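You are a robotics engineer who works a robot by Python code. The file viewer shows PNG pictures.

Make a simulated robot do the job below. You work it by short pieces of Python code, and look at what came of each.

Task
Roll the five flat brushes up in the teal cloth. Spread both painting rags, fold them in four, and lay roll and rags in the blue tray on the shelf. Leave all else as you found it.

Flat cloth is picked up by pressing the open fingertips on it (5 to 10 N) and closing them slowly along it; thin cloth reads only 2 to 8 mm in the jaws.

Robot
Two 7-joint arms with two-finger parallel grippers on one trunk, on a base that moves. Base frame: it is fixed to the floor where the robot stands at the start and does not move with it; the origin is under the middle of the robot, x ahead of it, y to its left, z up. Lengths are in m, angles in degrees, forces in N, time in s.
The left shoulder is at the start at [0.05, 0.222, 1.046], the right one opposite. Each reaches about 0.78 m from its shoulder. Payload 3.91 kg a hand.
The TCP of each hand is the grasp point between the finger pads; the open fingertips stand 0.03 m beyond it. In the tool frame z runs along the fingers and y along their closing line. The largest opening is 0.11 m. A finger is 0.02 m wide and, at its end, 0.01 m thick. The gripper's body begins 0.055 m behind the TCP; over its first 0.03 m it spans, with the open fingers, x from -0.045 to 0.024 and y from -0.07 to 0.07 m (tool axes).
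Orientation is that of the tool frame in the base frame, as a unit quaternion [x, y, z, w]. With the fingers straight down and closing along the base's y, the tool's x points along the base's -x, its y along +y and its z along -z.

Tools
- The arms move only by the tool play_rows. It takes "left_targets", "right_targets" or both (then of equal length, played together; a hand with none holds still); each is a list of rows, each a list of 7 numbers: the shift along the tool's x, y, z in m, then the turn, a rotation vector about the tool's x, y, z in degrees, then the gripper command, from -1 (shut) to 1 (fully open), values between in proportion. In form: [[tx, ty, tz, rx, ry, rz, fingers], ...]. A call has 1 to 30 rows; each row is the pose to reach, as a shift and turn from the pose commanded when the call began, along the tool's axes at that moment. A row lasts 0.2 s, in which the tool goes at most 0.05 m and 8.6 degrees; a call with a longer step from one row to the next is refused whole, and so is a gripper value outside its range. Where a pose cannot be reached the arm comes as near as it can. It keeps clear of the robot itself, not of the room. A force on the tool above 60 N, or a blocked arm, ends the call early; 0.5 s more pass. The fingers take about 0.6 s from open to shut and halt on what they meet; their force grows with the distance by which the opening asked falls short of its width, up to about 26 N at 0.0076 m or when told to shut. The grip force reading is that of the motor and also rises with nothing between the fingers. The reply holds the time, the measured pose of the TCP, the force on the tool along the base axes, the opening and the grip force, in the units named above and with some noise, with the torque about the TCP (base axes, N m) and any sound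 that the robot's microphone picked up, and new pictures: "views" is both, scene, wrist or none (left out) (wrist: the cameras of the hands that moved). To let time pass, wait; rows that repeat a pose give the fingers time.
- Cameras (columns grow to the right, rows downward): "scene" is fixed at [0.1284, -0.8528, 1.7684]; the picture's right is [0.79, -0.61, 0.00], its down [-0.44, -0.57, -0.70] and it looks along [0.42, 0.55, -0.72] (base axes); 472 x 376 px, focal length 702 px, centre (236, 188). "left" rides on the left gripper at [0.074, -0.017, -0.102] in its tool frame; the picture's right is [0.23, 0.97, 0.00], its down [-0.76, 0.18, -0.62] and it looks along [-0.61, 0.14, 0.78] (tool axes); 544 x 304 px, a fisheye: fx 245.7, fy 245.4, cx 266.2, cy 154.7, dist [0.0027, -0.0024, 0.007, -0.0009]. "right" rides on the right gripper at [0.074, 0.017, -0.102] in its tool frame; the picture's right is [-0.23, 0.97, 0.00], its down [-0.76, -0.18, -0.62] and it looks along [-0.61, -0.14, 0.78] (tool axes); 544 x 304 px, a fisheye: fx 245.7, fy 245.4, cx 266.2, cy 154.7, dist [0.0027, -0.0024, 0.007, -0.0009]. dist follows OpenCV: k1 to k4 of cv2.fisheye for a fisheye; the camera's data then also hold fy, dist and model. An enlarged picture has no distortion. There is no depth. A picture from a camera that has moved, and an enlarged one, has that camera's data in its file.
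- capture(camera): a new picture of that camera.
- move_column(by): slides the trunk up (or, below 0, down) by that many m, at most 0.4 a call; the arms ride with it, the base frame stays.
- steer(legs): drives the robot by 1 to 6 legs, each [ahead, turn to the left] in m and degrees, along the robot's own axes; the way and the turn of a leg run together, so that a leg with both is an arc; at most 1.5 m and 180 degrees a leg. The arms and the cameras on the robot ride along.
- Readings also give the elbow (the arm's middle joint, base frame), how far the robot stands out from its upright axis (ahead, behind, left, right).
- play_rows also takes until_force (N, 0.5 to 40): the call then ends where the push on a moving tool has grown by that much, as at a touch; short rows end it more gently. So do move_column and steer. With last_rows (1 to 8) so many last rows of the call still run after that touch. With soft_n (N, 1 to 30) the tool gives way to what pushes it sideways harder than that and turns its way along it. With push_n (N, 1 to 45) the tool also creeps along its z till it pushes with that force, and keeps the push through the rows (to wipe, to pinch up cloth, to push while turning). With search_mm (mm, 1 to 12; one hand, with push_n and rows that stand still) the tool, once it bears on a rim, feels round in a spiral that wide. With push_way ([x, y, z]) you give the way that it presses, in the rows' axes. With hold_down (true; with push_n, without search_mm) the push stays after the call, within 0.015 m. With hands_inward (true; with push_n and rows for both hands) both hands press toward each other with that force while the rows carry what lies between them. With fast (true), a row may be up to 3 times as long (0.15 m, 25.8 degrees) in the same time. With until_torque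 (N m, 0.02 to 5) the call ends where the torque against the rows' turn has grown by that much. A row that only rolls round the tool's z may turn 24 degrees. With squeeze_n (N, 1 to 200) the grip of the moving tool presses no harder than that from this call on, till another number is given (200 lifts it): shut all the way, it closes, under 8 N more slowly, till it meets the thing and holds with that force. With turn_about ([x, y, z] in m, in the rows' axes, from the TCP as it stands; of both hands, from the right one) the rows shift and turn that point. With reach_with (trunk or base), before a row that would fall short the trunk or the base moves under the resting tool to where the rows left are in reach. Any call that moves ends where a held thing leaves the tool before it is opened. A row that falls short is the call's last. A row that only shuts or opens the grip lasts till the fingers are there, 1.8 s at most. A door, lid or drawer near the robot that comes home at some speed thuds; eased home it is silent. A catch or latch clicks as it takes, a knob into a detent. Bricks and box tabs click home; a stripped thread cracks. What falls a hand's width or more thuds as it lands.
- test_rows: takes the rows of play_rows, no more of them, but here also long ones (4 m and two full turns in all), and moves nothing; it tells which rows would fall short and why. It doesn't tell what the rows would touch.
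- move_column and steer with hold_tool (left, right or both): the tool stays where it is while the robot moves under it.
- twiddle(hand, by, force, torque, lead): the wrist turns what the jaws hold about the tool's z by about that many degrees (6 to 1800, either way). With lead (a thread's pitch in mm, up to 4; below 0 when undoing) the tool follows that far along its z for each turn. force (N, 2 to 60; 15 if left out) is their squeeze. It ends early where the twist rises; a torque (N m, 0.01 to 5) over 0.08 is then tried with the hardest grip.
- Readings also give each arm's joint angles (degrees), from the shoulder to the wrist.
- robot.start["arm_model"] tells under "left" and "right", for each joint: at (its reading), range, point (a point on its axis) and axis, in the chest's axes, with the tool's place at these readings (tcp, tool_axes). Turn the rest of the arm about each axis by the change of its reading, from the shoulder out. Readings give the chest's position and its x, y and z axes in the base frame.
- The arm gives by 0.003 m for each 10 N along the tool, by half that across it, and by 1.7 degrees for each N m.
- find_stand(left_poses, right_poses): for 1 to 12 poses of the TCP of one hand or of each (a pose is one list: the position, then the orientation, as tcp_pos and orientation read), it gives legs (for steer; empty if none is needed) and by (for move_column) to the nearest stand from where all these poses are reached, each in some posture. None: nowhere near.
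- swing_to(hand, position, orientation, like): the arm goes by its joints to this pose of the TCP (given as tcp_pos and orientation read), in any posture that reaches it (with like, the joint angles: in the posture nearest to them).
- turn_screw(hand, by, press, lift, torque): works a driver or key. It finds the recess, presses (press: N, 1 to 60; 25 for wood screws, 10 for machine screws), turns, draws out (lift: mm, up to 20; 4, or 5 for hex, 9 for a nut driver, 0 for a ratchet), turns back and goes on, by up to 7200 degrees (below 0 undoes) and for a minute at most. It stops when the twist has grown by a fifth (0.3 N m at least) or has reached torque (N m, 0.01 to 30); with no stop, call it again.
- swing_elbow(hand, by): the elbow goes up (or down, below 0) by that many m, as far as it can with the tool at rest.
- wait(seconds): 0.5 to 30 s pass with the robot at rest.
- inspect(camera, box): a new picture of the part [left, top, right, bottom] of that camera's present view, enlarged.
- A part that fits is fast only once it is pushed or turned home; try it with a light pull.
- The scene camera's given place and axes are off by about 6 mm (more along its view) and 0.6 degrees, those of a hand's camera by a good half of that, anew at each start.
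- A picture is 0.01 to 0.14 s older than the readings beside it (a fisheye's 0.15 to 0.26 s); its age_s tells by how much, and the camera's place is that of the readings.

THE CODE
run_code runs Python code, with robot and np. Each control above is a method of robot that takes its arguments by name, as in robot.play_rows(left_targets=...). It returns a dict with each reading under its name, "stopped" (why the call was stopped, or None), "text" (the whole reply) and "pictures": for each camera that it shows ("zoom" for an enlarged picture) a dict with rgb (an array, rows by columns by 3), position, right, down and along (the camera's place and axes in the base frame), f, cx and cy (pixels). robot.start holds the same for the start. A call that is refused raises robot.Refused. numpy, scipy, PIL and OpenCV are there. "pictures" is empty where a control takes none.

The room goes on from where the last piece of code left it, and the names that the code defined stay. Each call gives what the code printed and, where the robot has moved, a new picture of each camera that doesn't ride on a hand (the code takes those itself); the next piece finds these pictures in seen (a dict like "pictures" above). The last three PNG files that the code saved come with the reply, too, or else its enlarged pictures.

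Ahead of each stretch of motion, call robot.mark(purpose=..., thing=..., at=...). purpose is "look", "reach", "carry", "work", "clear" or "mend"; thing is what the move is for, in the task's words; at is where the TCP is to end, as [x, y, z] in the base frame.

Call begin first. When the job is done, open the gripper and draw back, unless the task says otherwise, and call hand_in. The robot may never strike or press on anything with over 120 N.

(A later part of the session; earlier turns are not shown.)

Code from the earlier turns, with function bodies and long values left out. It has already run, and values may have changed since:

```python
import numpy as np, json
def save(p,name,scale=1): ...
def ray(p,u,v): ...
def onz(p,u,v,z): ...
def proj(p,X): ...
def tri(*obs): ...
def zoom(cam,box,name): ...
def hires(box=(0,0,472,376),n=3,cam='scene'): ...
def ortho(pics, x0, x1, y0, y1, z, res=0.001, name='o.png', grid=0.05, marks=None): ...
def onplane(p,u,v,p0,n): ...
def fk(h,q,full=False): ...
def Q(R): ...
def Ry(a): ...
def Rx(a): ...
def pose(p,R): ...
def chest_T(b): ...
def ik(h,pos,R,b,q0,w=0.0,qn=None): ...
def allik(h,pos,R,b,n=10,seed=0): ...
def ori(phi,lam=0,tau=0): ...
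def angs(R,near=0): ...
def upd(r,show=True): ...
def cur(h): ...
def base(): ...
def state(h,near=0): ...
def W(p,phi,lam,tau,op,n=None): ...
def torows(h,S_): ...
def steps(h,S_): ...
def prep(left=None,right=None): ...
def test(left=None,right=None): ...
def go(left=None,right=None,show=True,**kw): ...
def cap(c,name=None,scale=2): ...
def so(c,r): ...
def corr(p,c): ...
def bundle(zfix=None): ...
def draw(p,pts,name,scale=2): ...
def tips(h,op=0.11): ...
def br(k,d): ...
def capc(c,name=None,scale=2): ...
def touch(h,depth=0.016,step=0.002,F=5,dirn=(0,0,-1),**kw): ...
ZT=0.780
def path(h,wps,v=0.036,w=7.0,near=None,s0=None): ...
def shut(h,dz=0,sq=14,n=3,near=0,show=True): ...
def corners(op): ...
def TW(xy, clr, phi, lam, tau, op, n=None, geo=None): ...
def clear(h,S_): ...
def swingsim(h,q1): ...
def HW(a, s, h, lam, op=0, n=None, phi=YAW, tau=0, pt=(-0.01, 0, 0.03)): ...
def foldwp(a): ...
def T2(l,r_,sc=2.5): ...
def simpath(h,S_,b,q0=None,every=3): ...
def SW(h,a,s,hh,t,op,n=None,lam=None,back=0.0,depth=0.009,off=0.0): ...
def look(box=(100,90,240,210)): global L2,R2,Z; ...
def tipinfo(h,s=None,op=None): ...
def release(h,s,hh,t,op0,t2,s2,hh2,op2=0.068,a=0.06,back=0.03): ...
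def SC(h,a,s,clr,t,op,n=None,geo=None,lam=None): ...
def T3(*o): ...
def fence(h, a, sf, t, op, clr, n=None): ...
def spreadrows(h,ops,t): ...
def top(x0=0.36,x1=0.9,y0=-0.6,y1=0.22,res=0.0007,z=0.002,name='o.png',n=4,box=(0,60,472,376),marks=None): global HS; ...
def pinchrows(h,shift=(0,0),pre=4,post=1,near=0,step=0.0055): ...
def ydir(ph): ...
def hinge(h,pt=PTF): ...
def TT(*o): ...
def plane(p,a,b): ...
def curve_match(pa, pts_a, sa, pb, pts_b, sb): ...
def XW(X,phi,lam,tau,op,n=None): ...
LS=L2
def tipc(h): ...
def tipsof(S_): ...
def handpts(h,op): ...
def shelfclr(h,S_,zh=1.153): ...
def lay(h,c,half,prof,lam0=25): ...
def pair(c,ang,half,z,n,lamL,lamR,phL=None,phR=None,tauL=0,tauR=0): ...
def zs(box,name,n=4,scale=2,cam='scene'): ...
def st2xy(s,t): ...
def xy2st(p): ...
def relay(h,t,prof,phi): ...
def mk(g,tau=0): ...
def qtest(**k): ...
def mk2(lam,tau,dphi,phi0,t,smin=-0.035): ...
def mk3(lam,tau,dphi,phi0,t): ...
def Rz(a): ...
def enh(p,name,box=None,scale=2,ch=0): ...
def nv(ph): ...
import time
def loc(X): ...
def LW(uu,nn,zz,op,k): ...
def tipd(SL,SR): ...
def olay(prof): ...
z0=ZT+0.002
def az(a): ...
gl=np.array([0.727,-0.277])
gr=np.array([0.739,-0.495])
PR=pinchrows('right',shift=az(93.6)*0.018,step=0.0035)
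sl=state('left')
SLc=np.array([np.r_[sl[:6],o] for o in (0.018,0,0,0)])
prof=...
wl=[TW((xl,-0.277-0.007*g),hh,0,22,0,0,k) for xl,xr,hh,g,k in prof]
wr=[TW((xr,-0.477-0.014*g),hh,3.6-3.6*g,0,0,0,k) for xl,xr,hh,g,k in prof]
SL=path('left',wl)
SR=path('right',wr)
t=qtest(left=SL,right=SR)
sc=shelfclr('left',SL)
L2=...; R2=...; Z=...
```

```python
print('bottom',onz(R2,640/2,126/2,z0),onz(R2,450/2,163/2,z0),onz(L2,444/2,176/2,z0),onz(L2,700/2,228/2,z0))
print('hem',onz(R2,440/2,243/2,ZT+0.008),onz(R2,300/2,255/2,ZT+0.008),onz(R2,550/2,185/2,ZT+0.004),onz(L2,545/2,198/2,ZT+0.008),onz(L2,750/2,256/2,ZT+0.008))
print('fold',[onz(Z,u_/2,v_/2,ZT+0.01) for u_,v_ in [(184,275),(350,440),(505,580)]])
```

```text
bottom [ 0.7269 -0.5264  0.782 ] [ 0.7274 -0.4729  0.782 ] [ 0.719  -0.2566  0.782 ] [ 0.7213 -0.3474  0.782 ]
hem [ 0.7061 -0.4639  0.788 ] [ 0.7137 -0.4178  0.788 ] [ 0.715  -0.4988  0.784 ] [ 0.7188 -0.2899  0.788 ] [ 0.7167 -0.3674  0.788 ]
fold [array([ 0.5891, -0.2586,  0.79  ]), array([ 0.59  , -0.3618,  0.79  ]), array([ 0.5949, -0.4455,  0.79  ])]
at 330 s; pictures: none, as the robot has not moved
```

```python
pl=tipc('left')[:2]; pr=tipc('right')[:2]
seq=[(0.008,0.0062,0.016),(0.017,0.0058,0.032),(0.029,0.0058,0.036),(0.043,0.0058,0.036),(0.056,0.0065,0.036),(0.066,0.018,0.036),(0.07,0.036,0.036)]
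wl=[TW(pl+[0.0-0.02*(c>0.03),a],c,0,22,0,o,1) for a,c,o in seq]
wr=[TW(pr+[0.005-0.015*(c>0.03),-a*0.92],c,0,0,0,o,1) for a,c,o in seq]
SL=path('left',wl); SR=path('right',wr)
t=qtest(left=SL,right=SR); print(t); sc=shelfclr('left',SL)
if 'every row' in t and sc>0.012:
    robot.mark(purpose='clear',thing='orange painting rag, corners stroked flat',at=[float(v) for v in SR[-1][:3]])
    r=go(left=SL,right=SR)
    R2=capc('right','r.png',2); L2=capc('left','l.png',2); top(0.52,0.82,-0.58,-0.20,res=0.0004,name='o.png',box=(220,200,400,376))
```

```text
every row is in reach
left hand-shelf 0.053
left [ 0.6738 -0.2133  0.8472] [-0.2 22.   0. ] open 0.036 gf 0.1 F [-0.4, -2.0, -1.1] q [90, 2, -95, 79, -110, 81, 79] el [0.518, 0.062, 1.046]
right [ 0.6923 -0.5552  0.8453] [0.1 0.  0.3] open 0.0358 gf 0.1 F [-1.7, -1.6, -1.9] q [87, 54, -87, 68, -92, 90, 14] el [0.407, -0.604, 1.037]
t 331.5 stopped None chest [0.1688, -0.1514, 1.0462] {}
["left joints allow a turn about the tool's z of: [250.0, -120.0]", "right joints allow a turn about the tool's z of: [150.0, -180.0]"]
at 331 s; pictures: scene, r.png, l.png, o.png
```

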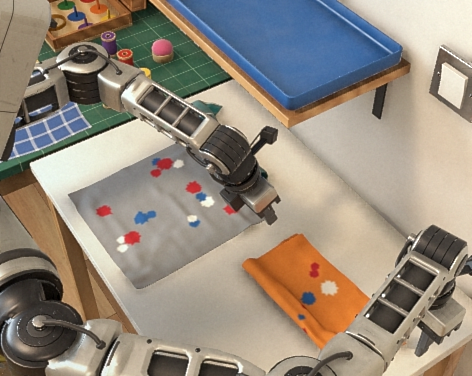

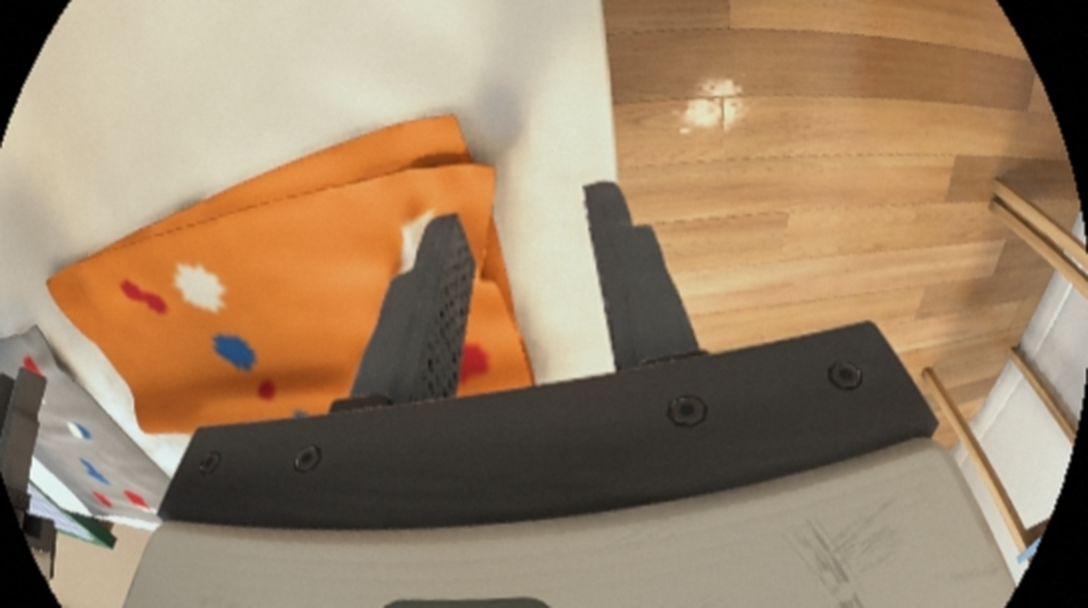

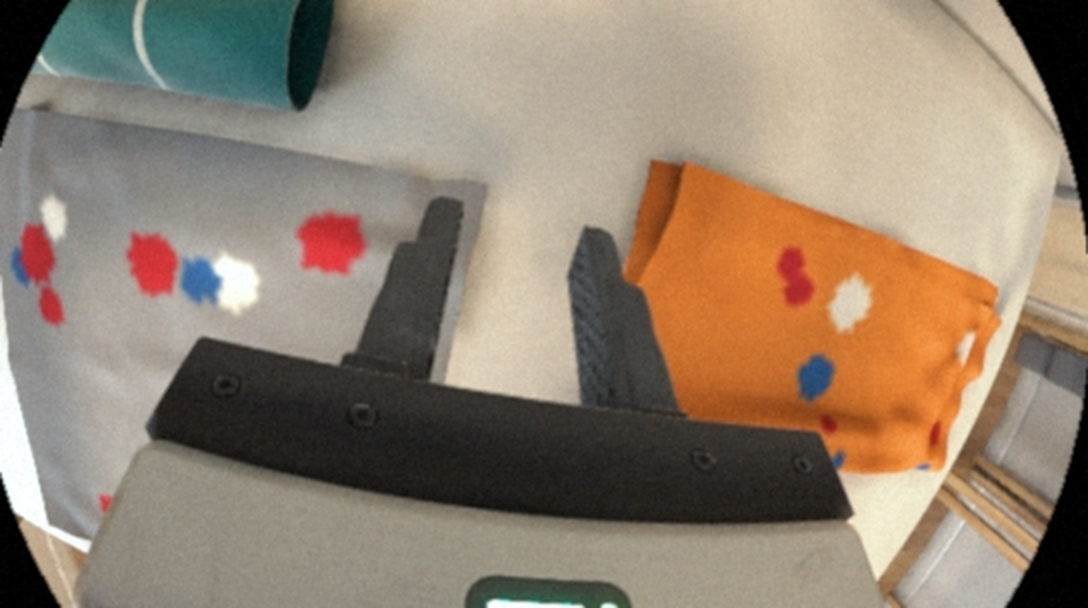

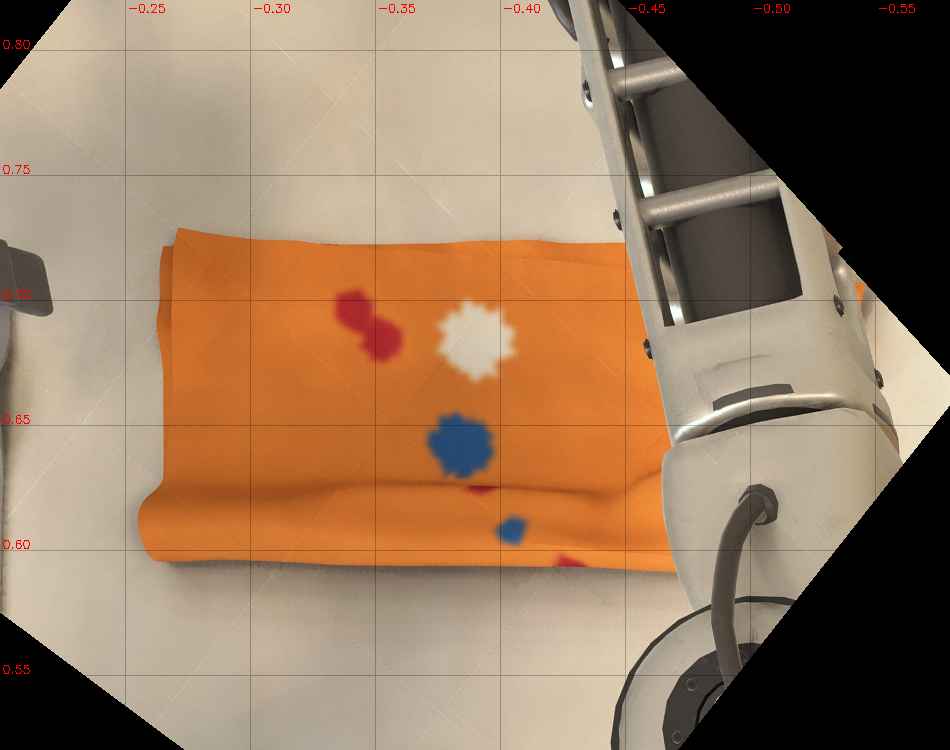

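```python
save(LS,'ls.png',2); print(LS['position'],LS['along'],LS['rgb'].shape)
Zt=zs((140,0,420,130),'zt.png',n=4)
Zt2=zs((250,30,420,135),'zt2.png',n=4)
```

```text
[ 0.5218 -0.0134  1.2773] [ 0.0654 -0.1841 -0.9807] (304, 544, 3)
at 331 s; pictures: ls.png, zt.png, zt2.png
```

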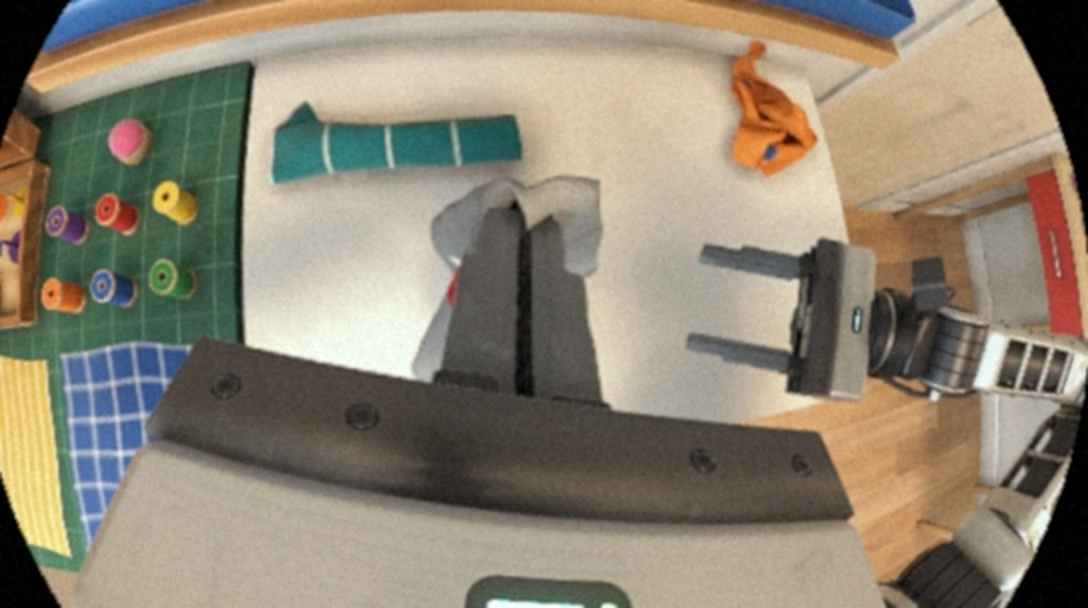

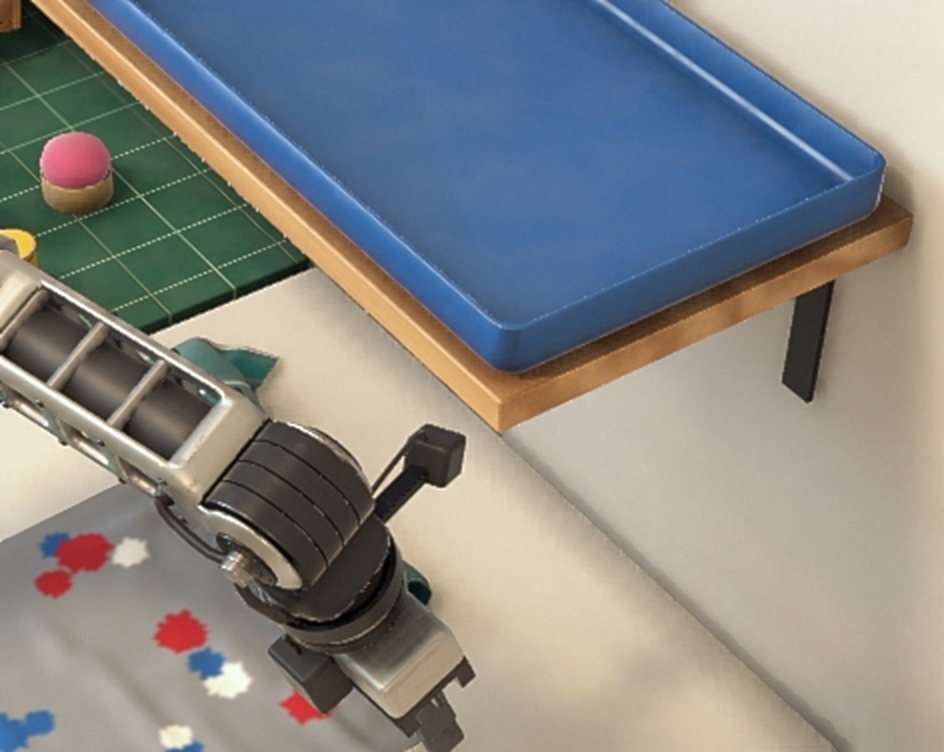

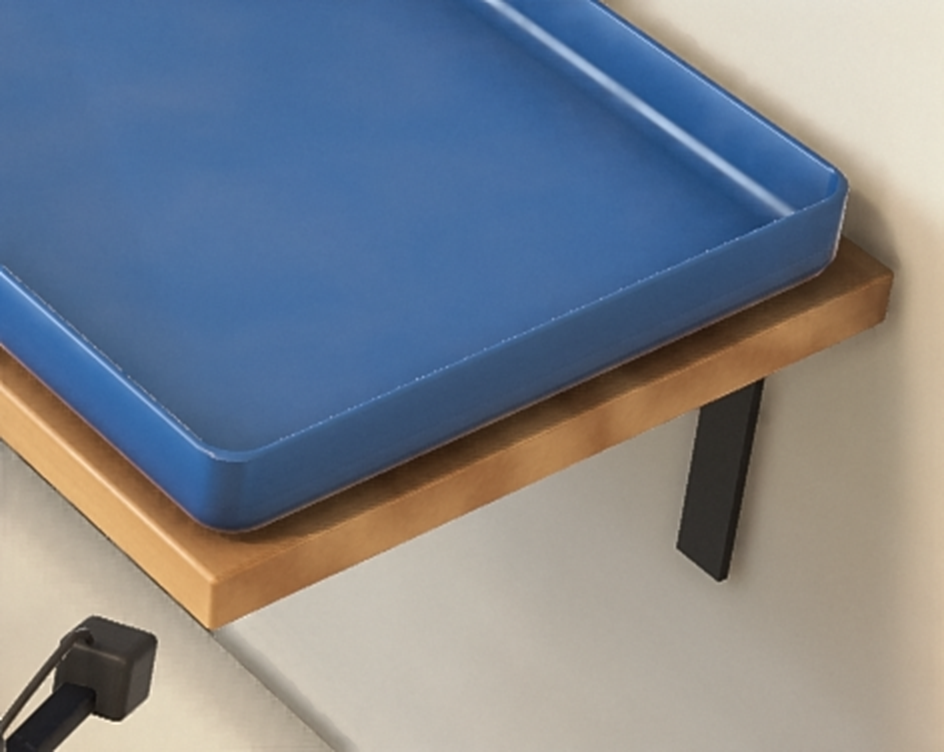

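```python
P=lambda p,u,v,z: np.round(onz(p,u/2,v/2,z),4)
print('shelf',P(Zt2,215,580,1.12),P(Zt2,893,274,1.12))
print('tray foot',P(Zt2,235,532,1.12),P(Zt2,400,465,1.12),P(Zt2,800,285,1.12),P(Zt2,100,445,1.12))
for zr in (1.145,1.15,1.155):
    print(zr,'rim front',P(Zt2,5,272,zr),P(Zt2,200,445,zr),P(Zt,140,5,zr),'right',P(Zt2,300,432,zr),P(Zt2,800,213,zr),'back',P(Zt2,835,168,zr),P(Zt2,610,5,zr))
print('floor back',P(Zt2,790,215,1.124),P(Zt2,485,5,1.124))
print('LS shelf L',P(LS,28,82,1.12),P(LS,890,45,1.12),'tray L',P(LS,48,50,1.12),P(LS,60,25,1.15),P(LS,905,28,1.12))
```

```text
shelf [ 0.6477 -0.3023  1.12  ] [ 0.8778 -0.3214  1.12  ]
tray foot [ 0.664  -0.2914  1.12  ] [ 0.7155 -0.2978  1.12  ] [ 0.8542 -0.309   1.12  ] [ 0.6596 -0.2428  1.12  ]
1.145 rim front [ 0.666 -0.195  1.145] [ 0.6589 -0.282   1.145 ] [0.6838 0.0081 1.145 ] right [ 0.682  -0.2938  1.145 ] [ 0.8498 -0.3077  1.145 ] back [ 0.8726 -0.2993  1.145 ] [ 0.8819 -0.204   1.145 ]
1.15 rim front [ 0.6617 -0.2002  1.15  ] [ 0.6546 -0.2866  1.15  ] [0.6794 0.0012 1.15  ] right [ 0.6776 -0.2983  1.15  ] [ 0.8441 -0.3121  1.15  ] back [ 0.8667 -0.3038  1.15  ] [ 0.8759 -0.2092  1.15  ]
1.155 rim front [ 0.6574 -0.2055  1.155 ] [ 0.6503 -0.2911  1.155 ] [ 0.6749 -0.0057  1.155 ] right [ 0.6731 -0.3027  1.155 ] [ 0.8383 -0.3164  1.155 ] back [ 0.8607 -0.3082  1.155 ] [ 0.8698 -0.2144  1.155 ]
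floor back [ 0.8713 -0.2883  1.124 ] [ 0.8784 -0.1591  1.124 ]
LS shelf L [0.6799 0.1774 1.12  ] [ 0.6545 -0.2901  1.12  ] tray L [0.6951 0.1673 1.12  ] [0.6735 0.1294 1.15  ] [ 0.6734 -0.3213  1.12  ]
at 331 s; pictures: none, as the robot has not moved
```

```python
print('bottom FR',P(R2,455,114,z0),'top FR',P(R2,494,167,ZT+0.008),'side',P(R2,512,310,z0),P(R2,533,380,ZT+0.004))
print('bottom FL',P(L2,652,160,z0),'top FL',P(L2,686,163,ZT+0.012))
top(0.38,0.78,-0.26,0.14,res=0.0004,name='o.png',box=(50,120,290,310))
```

```text
bottom FR [ 0.7233 -0.5356  0.782 ] top FR [ 0.7033 -0.5443  0.788 ] side [ 0.6375 -0.5334  0.782 ] [ 0.5957 -0.5327  0.784 ]
bottom FL [ 0.7214 -0.263   0.782 ] top FL [ 0.7231 -0.2734  0.792 ]
at 331 s; pictures: o.png
```

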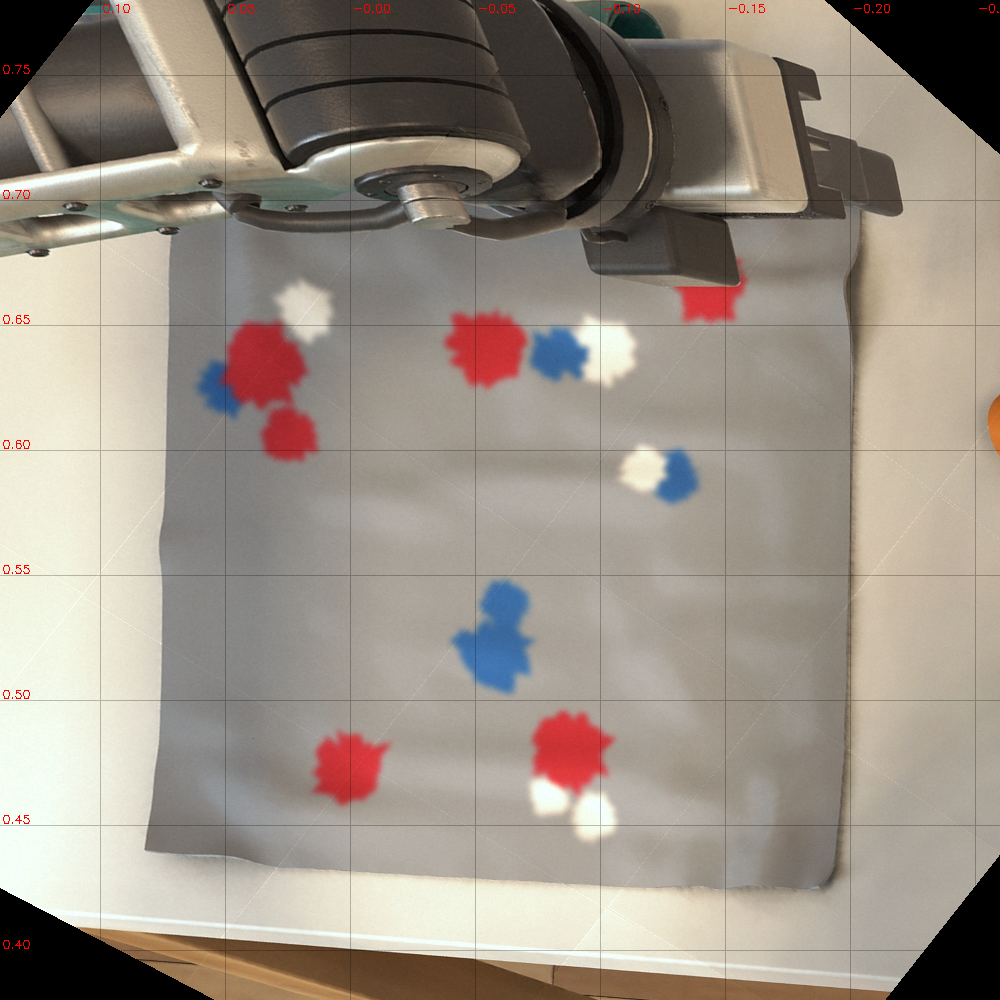

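```python
gNL=np.array([0.440,0.082]); gFL=np.array([0.711,0.069]); gNR=np.array([0.424,-0.190]); gFR=np.array([0.697,-0.204])
mL=(gNL+gFL)/2; mR=(gNR+gFR)/2; print(mL,mR)
po=np.array([0.645,-0.400])
SR=path('right',[TW((0.662,-0.46),0.038,0,0,0,0.046,5),TW(po,0.022,0,0,0,0.046,5),TW(po,0.0065,0,0,0,0.046,3)])
SL=path('left',[TW((0.62,-0.08),0.045,-40,14,0,0.036,6),TW((0.5755,0.066),0.035,-93,0,0,0.036,7)])
t=qtest(left=SL,right=SR); print(t); sc=shelfclr('left',SL)
if 'every row' in t and sc>0.012:
    robot.mark(purpose='reach',thing='orange painting rag, midline for the second fold',at=[float(v) for v in SR[-1][:3]])
    r=go(left=SL,right=SR,show=False)
    PR=pinchrows('right',shift=(0,0),step=0.0035)
    r=go(right=PR[:-2],push_n=8)
    R2=capc('right','r.png',2); Z=zs((230,210,400,376),'z.png')
```

```text
[0.5755 0.0755] [ 0.5605 -0.197 ]
every row is in reach
left hand-shelf 0.056
left [0.5746 0.0661 0.8442] [-92.9   0.2   0. ] open 0.036 gf 0.1 F [0.3, -0.9, -2.2] q [93, 55, -96, 113, -90, 86, -34] el [0.409, 0.301, 1.053]
right [ 0.6468 -0.3995  0.8118] [-0.1  0.3 -0.2] open 0.0131 gf 2.6 F [-1.0, 0.3, 6.5] q [83, 49, -89, 93, -95, 86, 44] el [0.427, -0.586, 1.021]
t 337.2 stopped None chest [0.1682, -0.151, 1.0466] {}
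["right joints allow a turn about the tool's z of: [130.0, -210.0]"]
at 337 s; pictures: scene, r.png, z.png
```

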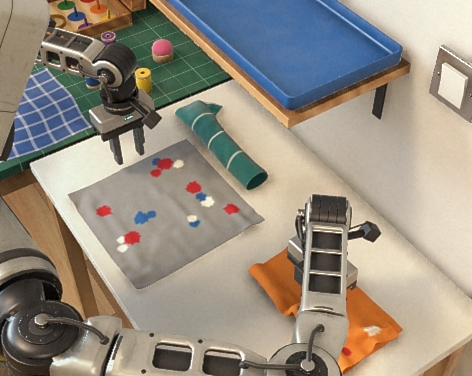

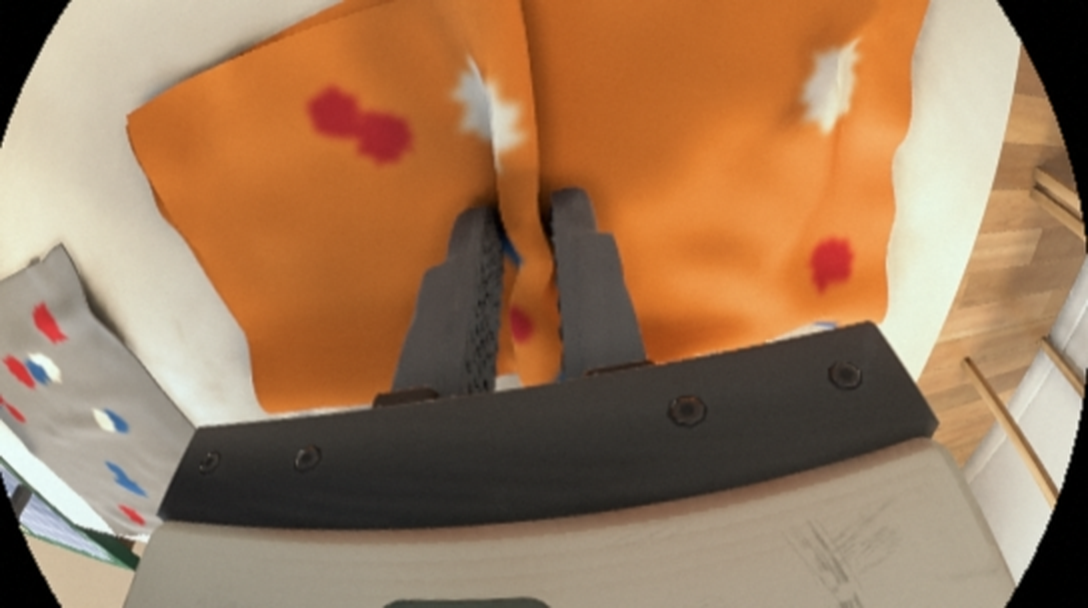

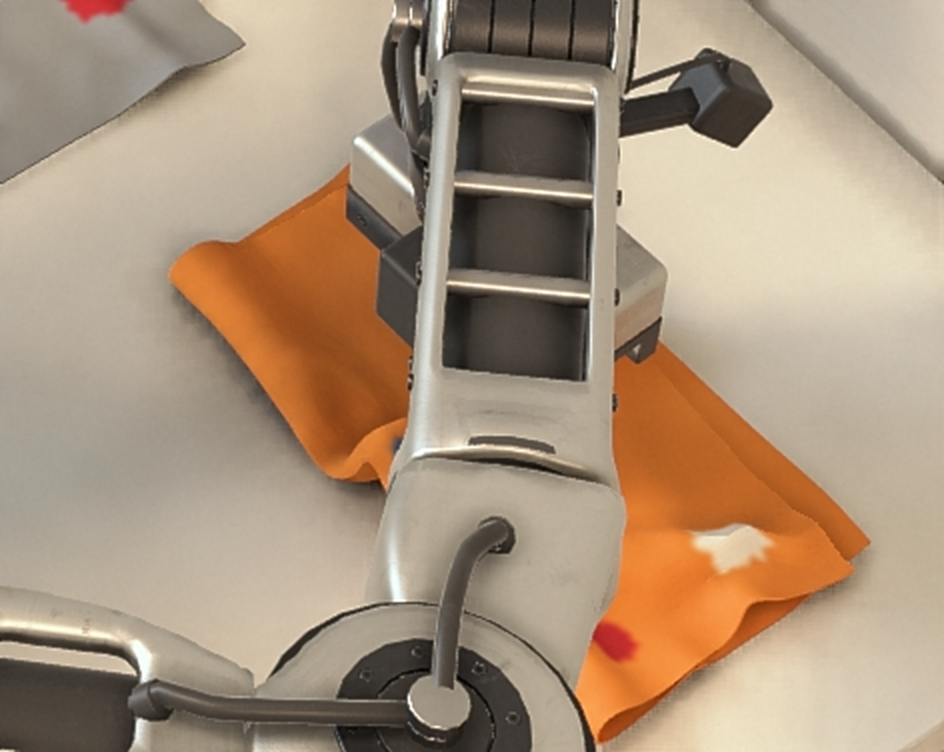

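```python
r=go(right=PR[-2:],push_n=8,squeeze_n=14)
SR=path('right',[TW((0.646,-0.403),0.04,0,0,0,0,2),TW((0.64,-0.43),0.15,-2,0,0,0,5)])
t=qtest(right=SR); print(t); sc=shelfclr('right',SR)
if 'every row' in t and sc>0.012 and 0.002<r['right_opening']<0.012:
    robot.mark(purpose='work',thing='orange painting rag, second fold',at=[float(v) for v in SR[-1][:3]])
    r=go(right=SR)
    time.sleep(0.5)
    R2=capc('right','r.png',2); Z=zs((240,190,410,356),'z.png'); L2=capc('left','l.png',2)
```

```text
left [0.5747 0.0659 0.8442] [-92.9   0.2  -0.1] open 0.036 gf 0.0 F [0.3, -0.9, -2.1] q [93, 55, -96, 113, -90, 86, -34] el [0.409, 0.301, 1.053]
right [ 0.6455 -0.4004  0.8118] [-0.1 -0.1 -0.1] open 0.0088 gf 11.9 F [0.6, 0.3, 5.0] q [83, 49, -89, 93, -95, 86, 44] el [0.426, -0.586, 1.021]
t 337.8 stopped None chest [0.1684, -0.1512, 1.0466] {}
["right joints allow a turn about the tool's z of: [130.0, -210.0]"]
every row is in reach
right hand-shelf 0.072
left [0.5749 0.0658 0.8441] [-92.9   0.1  -0.1] open 0.036 gf 0.0 F [0.0, -0.7, -1.6] q [93, 55, -96, 113, -90, 86, -34] el [0.409, 0.301, 1.053]
right [ 0.6406 -0.4297  0.9557] [-1.9 -0.2 -0.3] open 0.0081 gf 13.9 F [-1.0, -0.8, -2.4] q [97, 51, -81, 91, -86, 105, 42] el [0.416, -0.595, 1.073]
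t 340.2 stopped None chest [0.1687, -0.1514, 1.0466] {}
["right joints allow a turn about the tool's z of: [130.0, -210.0]"]
at 341 s; pictures: scene, r.png, z.png, l.png
```

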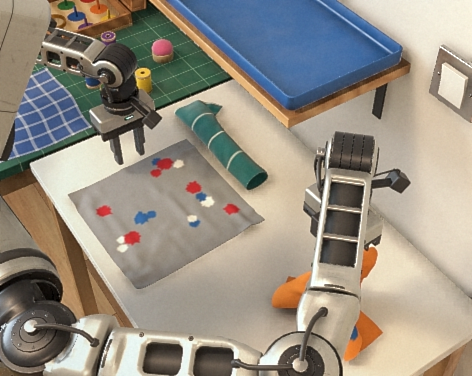

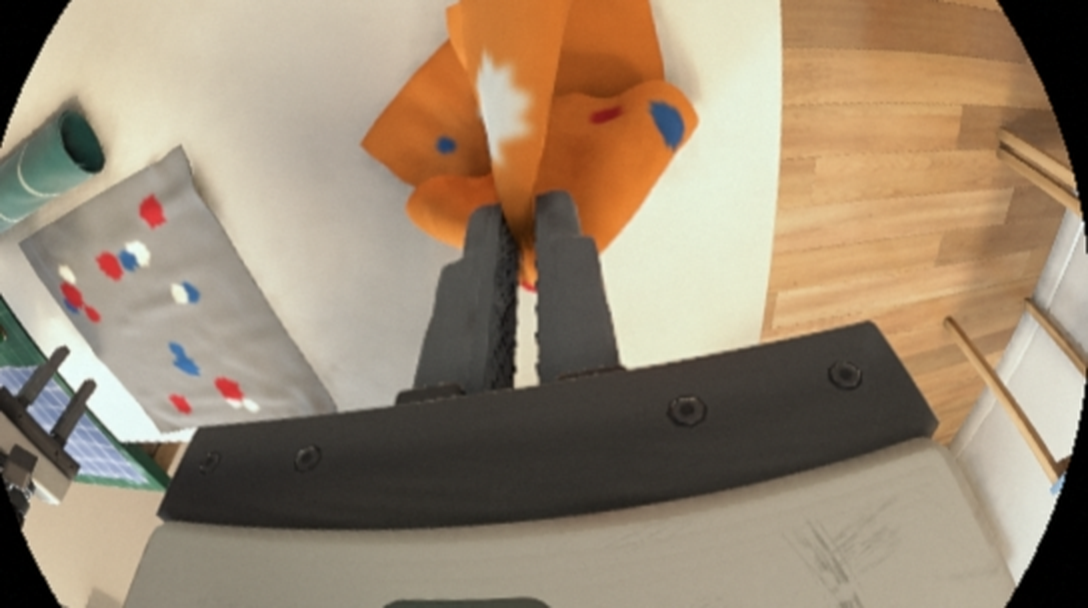

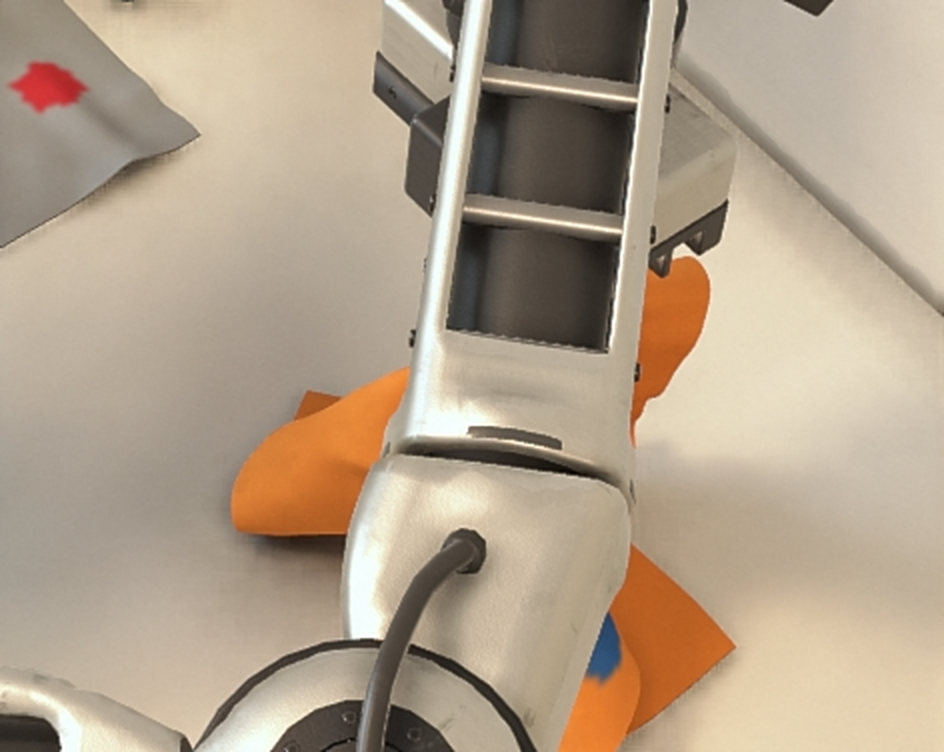

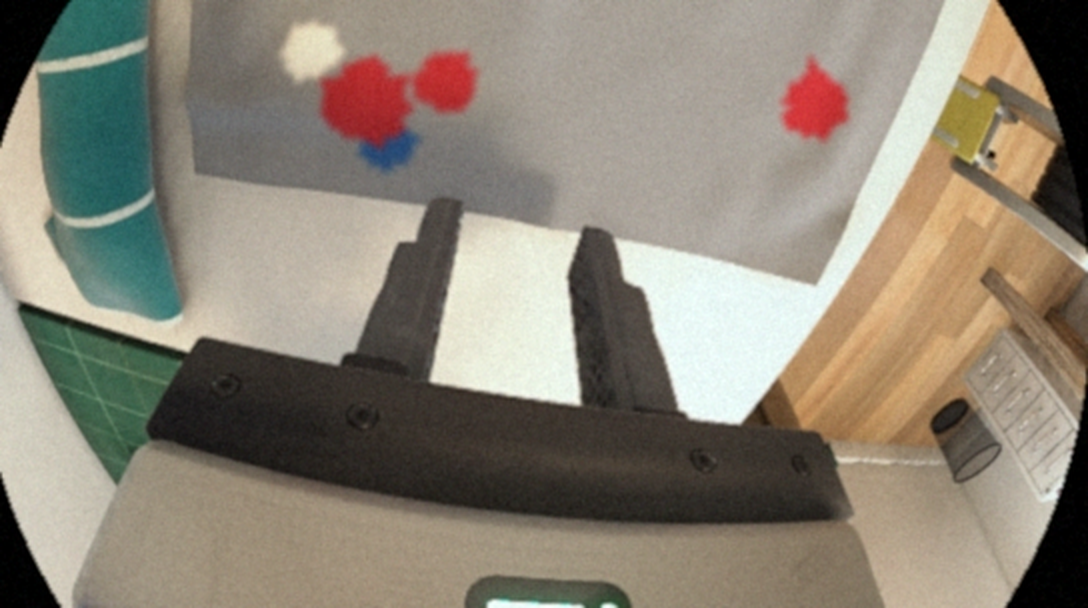

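```python
RZ=zs((165,0,365,150),'rz.png',cam='right'); Z=zs((255,230,405,376),'z.png')
print('bottom L',P(R2,362,145,z0),'bottom R',onz(Z,0,0,z0)*0)
```

```text
bottom L [ 0.6465 -0.328   0.782 ] bottom R [ 0. -0.  0.]
at 341 s; pictures: rz.png, z.png
```

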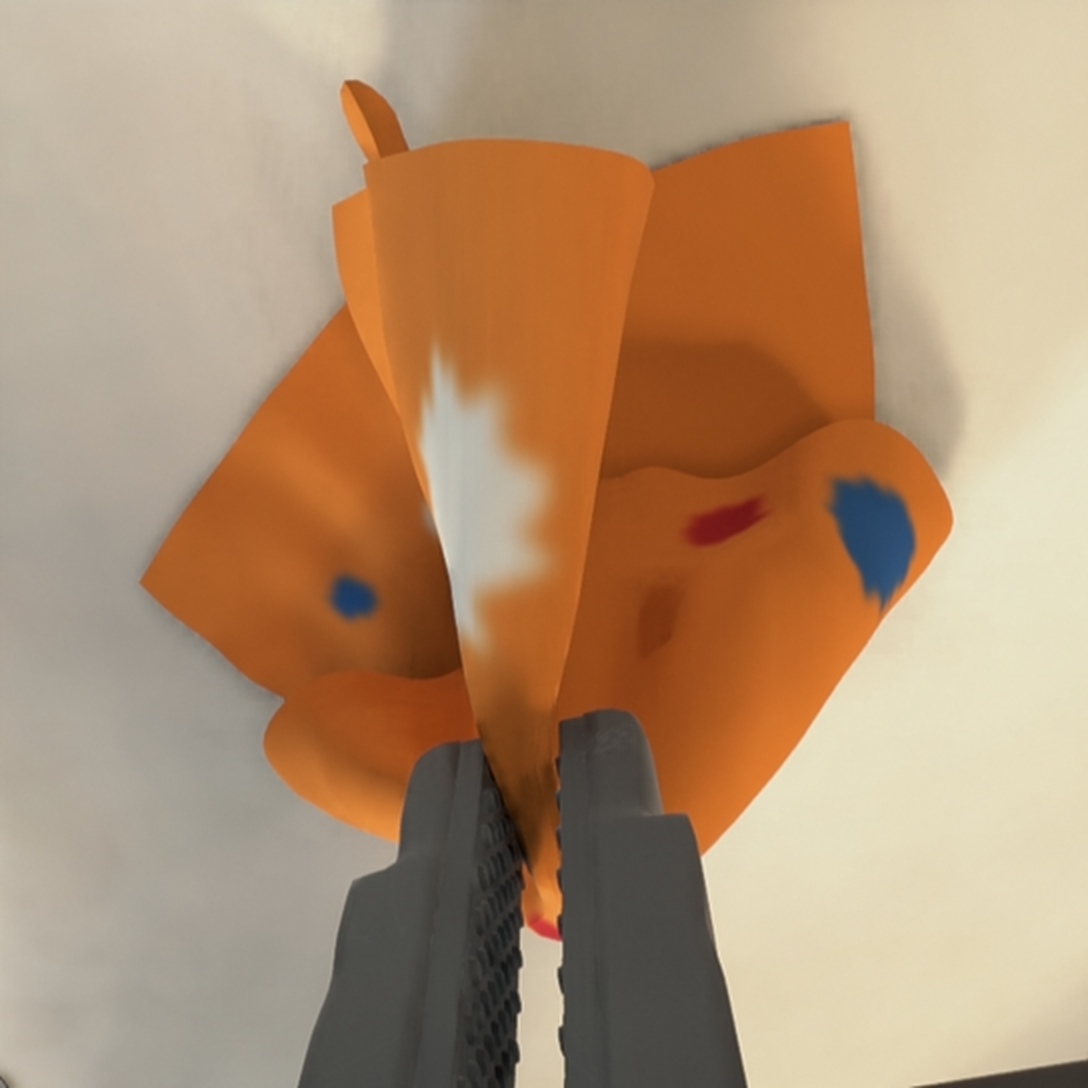

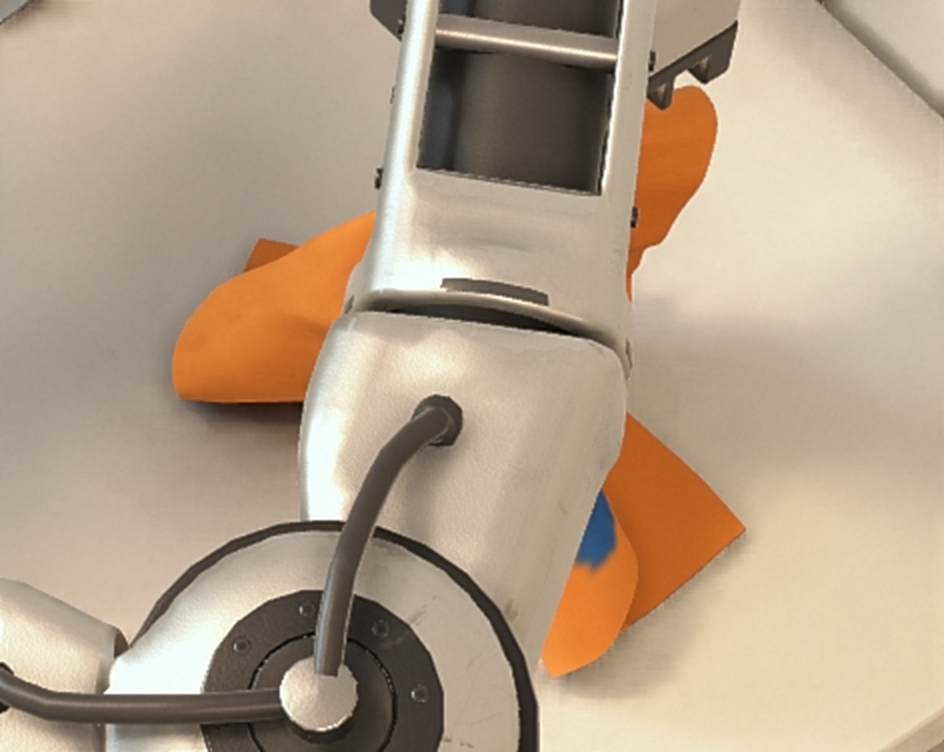

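```python
SR=path('right',[TW((0.585,-0.43),0.105,-2,0,0,0,3),TW((0.525,-0.435),0.035,-2,-5,0,0,4),TW((0.52,-0.435),0.03,-2,-5,0,0.03,2),TW((0.535,-0.45),0.075,-4,0,0,0.036,2),TW((0.63,-0.505),0.07,-10,0,0,0.036,4)])
SL=path('left',[TW((0.585,-0.08),0.05,-60,6,0,0.036,7),TW((0.60,-0.235),0.055,-25,12,0,0.036,8)],near=-90)
t=qtest(left=SL,right=SR); print(t); sc=shelfclr('left',SL)
if 'every row' in t and sc>0.012:
    robot.mark(purpose='mend',thing='orange painting rag, set down after the lower layer slipped',at=[float(v) for v in SR[6][:3]])
    r=go(left=SL,right=SR)
    R2=capc('right','r.png',2); L2=capc('left','l.png',2); top(0.45,0.80,-0.60,-0.22,res=0.0004,name='o.png',box=(200,200,400,376))
```

```text
every row is in reach
left hand-shelf 0.066
left [ 0.5945 -0.2324  0.8672] [-25.1  11.9  -0.2] open 0.036 gf 0.1 F [-0.7, -0.6, -1.1] q [94, 4, -93, 90, -97, 82, 62] el [0.517, 0.07, 1.064]
right [ 0.6297 -0.5059  0.8799] [-10.   -0.3  -0. ] open 0.0365 gf 0.1 F [-1.1, -1.3, -1.0] q [88, 63, -83, 92, -90, 96, 40] el [0.371, -0.63, 1.043]
t 344.7 stopped None chest [0.1687, -0.1515, 1.0467] {}
["left joints allow a turn about the tool's z of: [230.0, -110.0]", "right joints allow a turn about the tool's z of: [130.0, -210.0]"]
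at 345 s; pictures: scene, r.png, l.png, o.png
```

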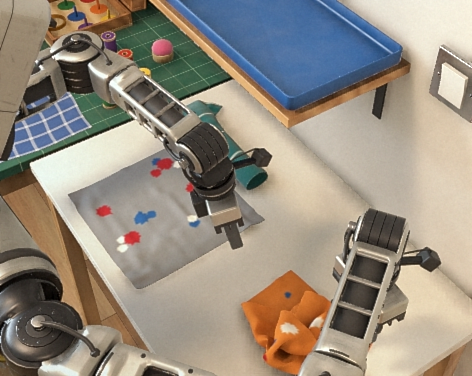

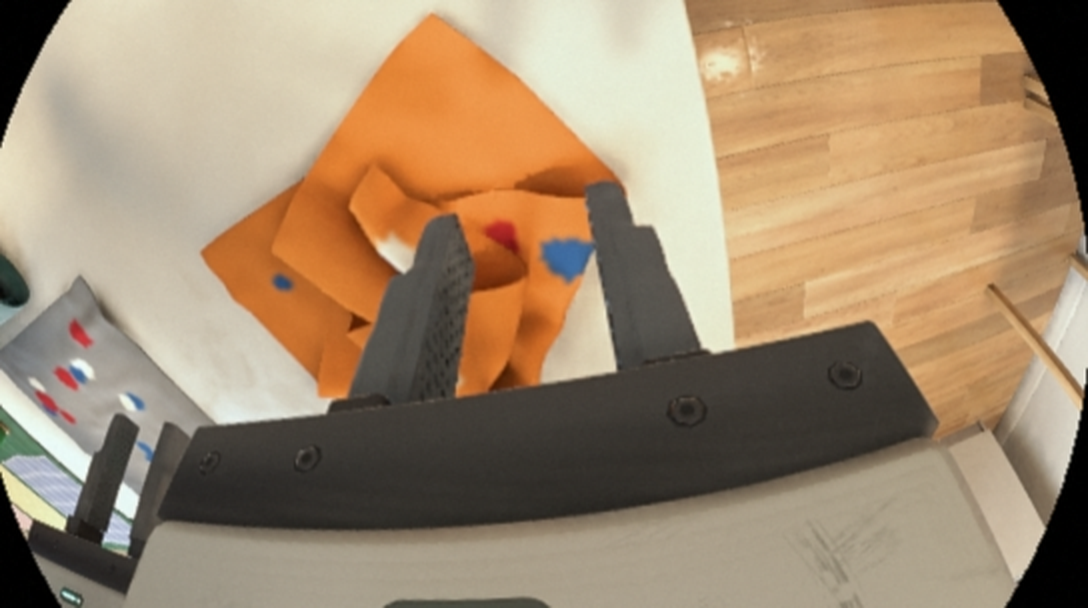

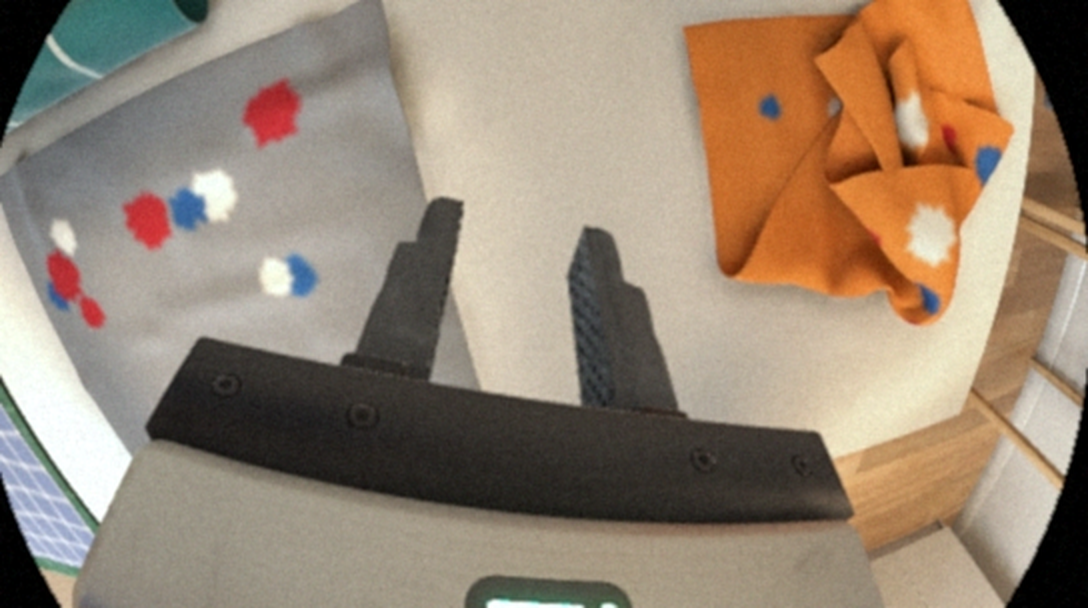

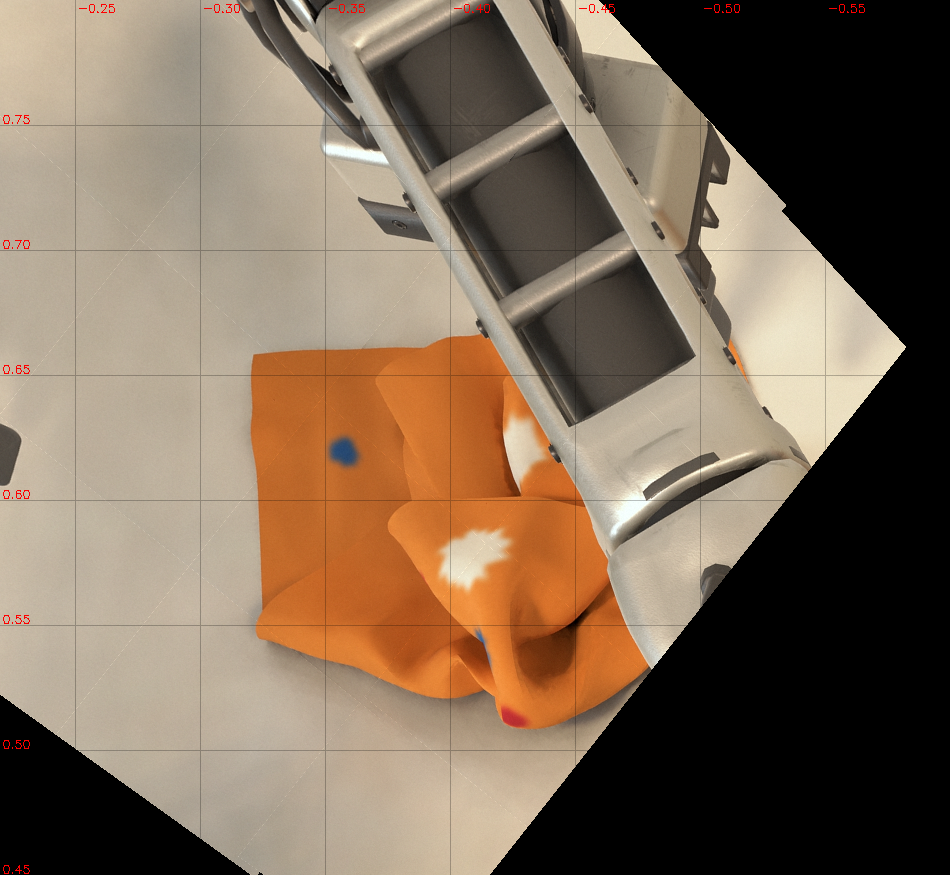

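```python
cR=onz(R2,432/2,13/2,z0)[:2]; eR1=onz(R2,370/2,85/2,z0)[:2]-cR; eR2=onz(R2,530/2,88/2,z0)[:2]-cR
cL=onz(L2,684/2,27/2,z0)[:2]; print(cR,eR1,eR2,cL,np.degrees(np.arctan2(*eR1[::-1])),np.degrees(np.arctan2(*eR2[::-1])))
```

```text
[ 0.6976 -0.4939] [-0.0143  0.0363] [-0.0441 -0.0214] [ 0.6576 -0.3196] 111.47203670758064 -154.11803097908805
at 345 s; pictures: none, as the robot has not moved
```

```python
pL=np.array([0.647,-0.343]); pR=cR+0.0235*az(111.5)+0.010*az(201.5)
for lamL,lamR in [(18,-8),(24,-12),(28,-16)]:
    SL=path('left',[TW(pL+[-0.012,0.02],0.035,-4,lamL,0,0.034,5),TW(pL,0.0045,1,lamL,0,0.034,3)])
    SR=path('right',[TW(pR+[0,-0.012],0.035,17,lamR,0,0.034,5),TW(pR,0.0045,21.5,lamR,0,0.034,3)])
    t=qtest(left=SL,right=SR); print(lamL,lamR,t[:300])
    if 'every row' in t: break
sc=shelfclr('left',SL)
if 'every row' in t and sc>0.012:
    robot.mark(purpose='mend',thing='orange painting rag, far corners pinched',at=[float(v) for v in SR[-1][:3]])
    r=go(left=SL,right=SR)
    RZ=zs((190,30,350,160),'rz.png',cam='right',scale=1); LZ=zs((190,30,350,160),'lz.png',cam='left',scale=1)
```

```text
18 -8 left hand would fall short: row 8 (row 8: joint 2 at its end (1 is at the shoulder); short by 0.007 m and 0.0 degrees; no clear posture reaches the last pose from here; it does with the base 0.1 m ahead and 0.0 to the left; it does with the tool turned by [0.0, -15.0, 0.0] degrees about the base axe
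24 -12 every row is in reach
left hand-shelf 0.073
left [ 0.6349 -0.343   0.8157] [ 1.1 24.4 -0.2] open 0.036 gf 0.1 F [-2.3, 0.2, -1.7] q [85, -23, -97, 55, -115, 80, 84] el [0.483, -0.067, 1.023]
right [ 0.6855 -0.4729  0.8165] [ 21.4 -12.    0.1] open 0.0335 gf 0.1 F [-1.4, -1.3, -0.9] q [85, 42, -90, 66, -92, 98, 3] el [0.452, -0.557, 1.025]
t 346.9 stopped None chest [0.1687, -0.1515, 1.0462] {}
["left joints allow a turn about the tool's z of: [250.0, -90.0]", "right joints allow a turn about the tool's z of: [170.0, -170.0]"]
at 347 s; pictures: scene, rz.png, lz.png
```

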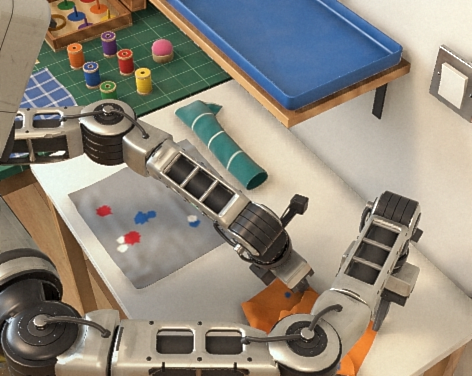

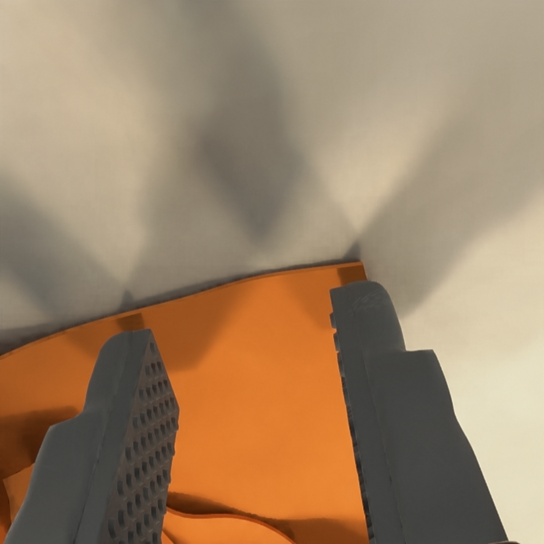

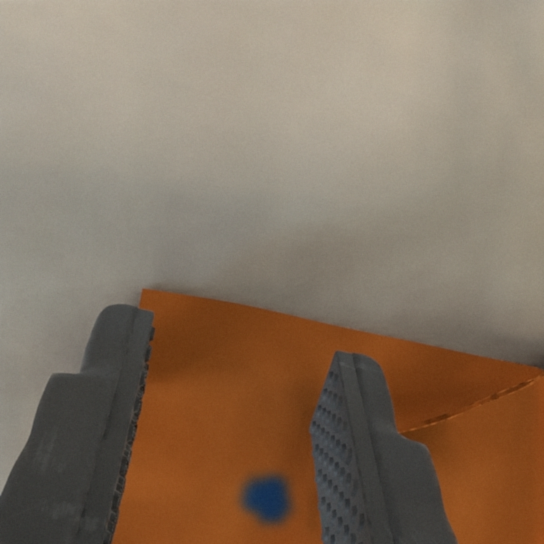

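```python
PL=pinchrows('left',shift=az(91)*0.014,step=0.0035); PR=pinchrows('right',shift=az(-68.5)*0.017,step=0.0035)
PL[:,1]-=0.003; PR[:,:2]+=az(111.5)*0.0012
n_=min(len(PL),len(PR)); print(len(PL),len(PR))
r=go(left=PL[:-2],right=PR[:-2],push_n=8)
RZ=zs((190,30,350,160),'rz.png',cam='right',scale=1); LZ=zs((190,30,350,160),'lz.png',cam='left',scale=1)
```

```text
12 12
left [ 0.6357 -0.3437  0.8146] [ 1.1 24.4 -0.2] open 0.036 gf 0.0 F [-2.2, 0.5, -1.1] q [85, -24, -97, 55, -115, 80, 84] el [0.482, -0.068, 1.022]
right [ 0.6843 -0.4717  0.8132] [ 21.4 -12.    0.1] open 0.0335 gf 0.0 F [-0.7, -0.6, -0.2] q [85, 42, -90, 66, -92, 97, 3] el [0.452, -0.558, 1.024]
t 347.5 stopped None chest [0.1687, -0.1514, 1.0462] {}
['left hand out of reach, approached as far as the arm can: row 1 (row 1: joint 2 at its end (1 is at the shoulder); short by 0.001 m and 0.0 degrees)', "left joints allow a turn about the tool's z of: [250.0, -90.0]", "right joints allow a turn about the tool's z of: [170.0, -170.0]"]
at 348 s; pictures: scene, rz.png, lz.png
```

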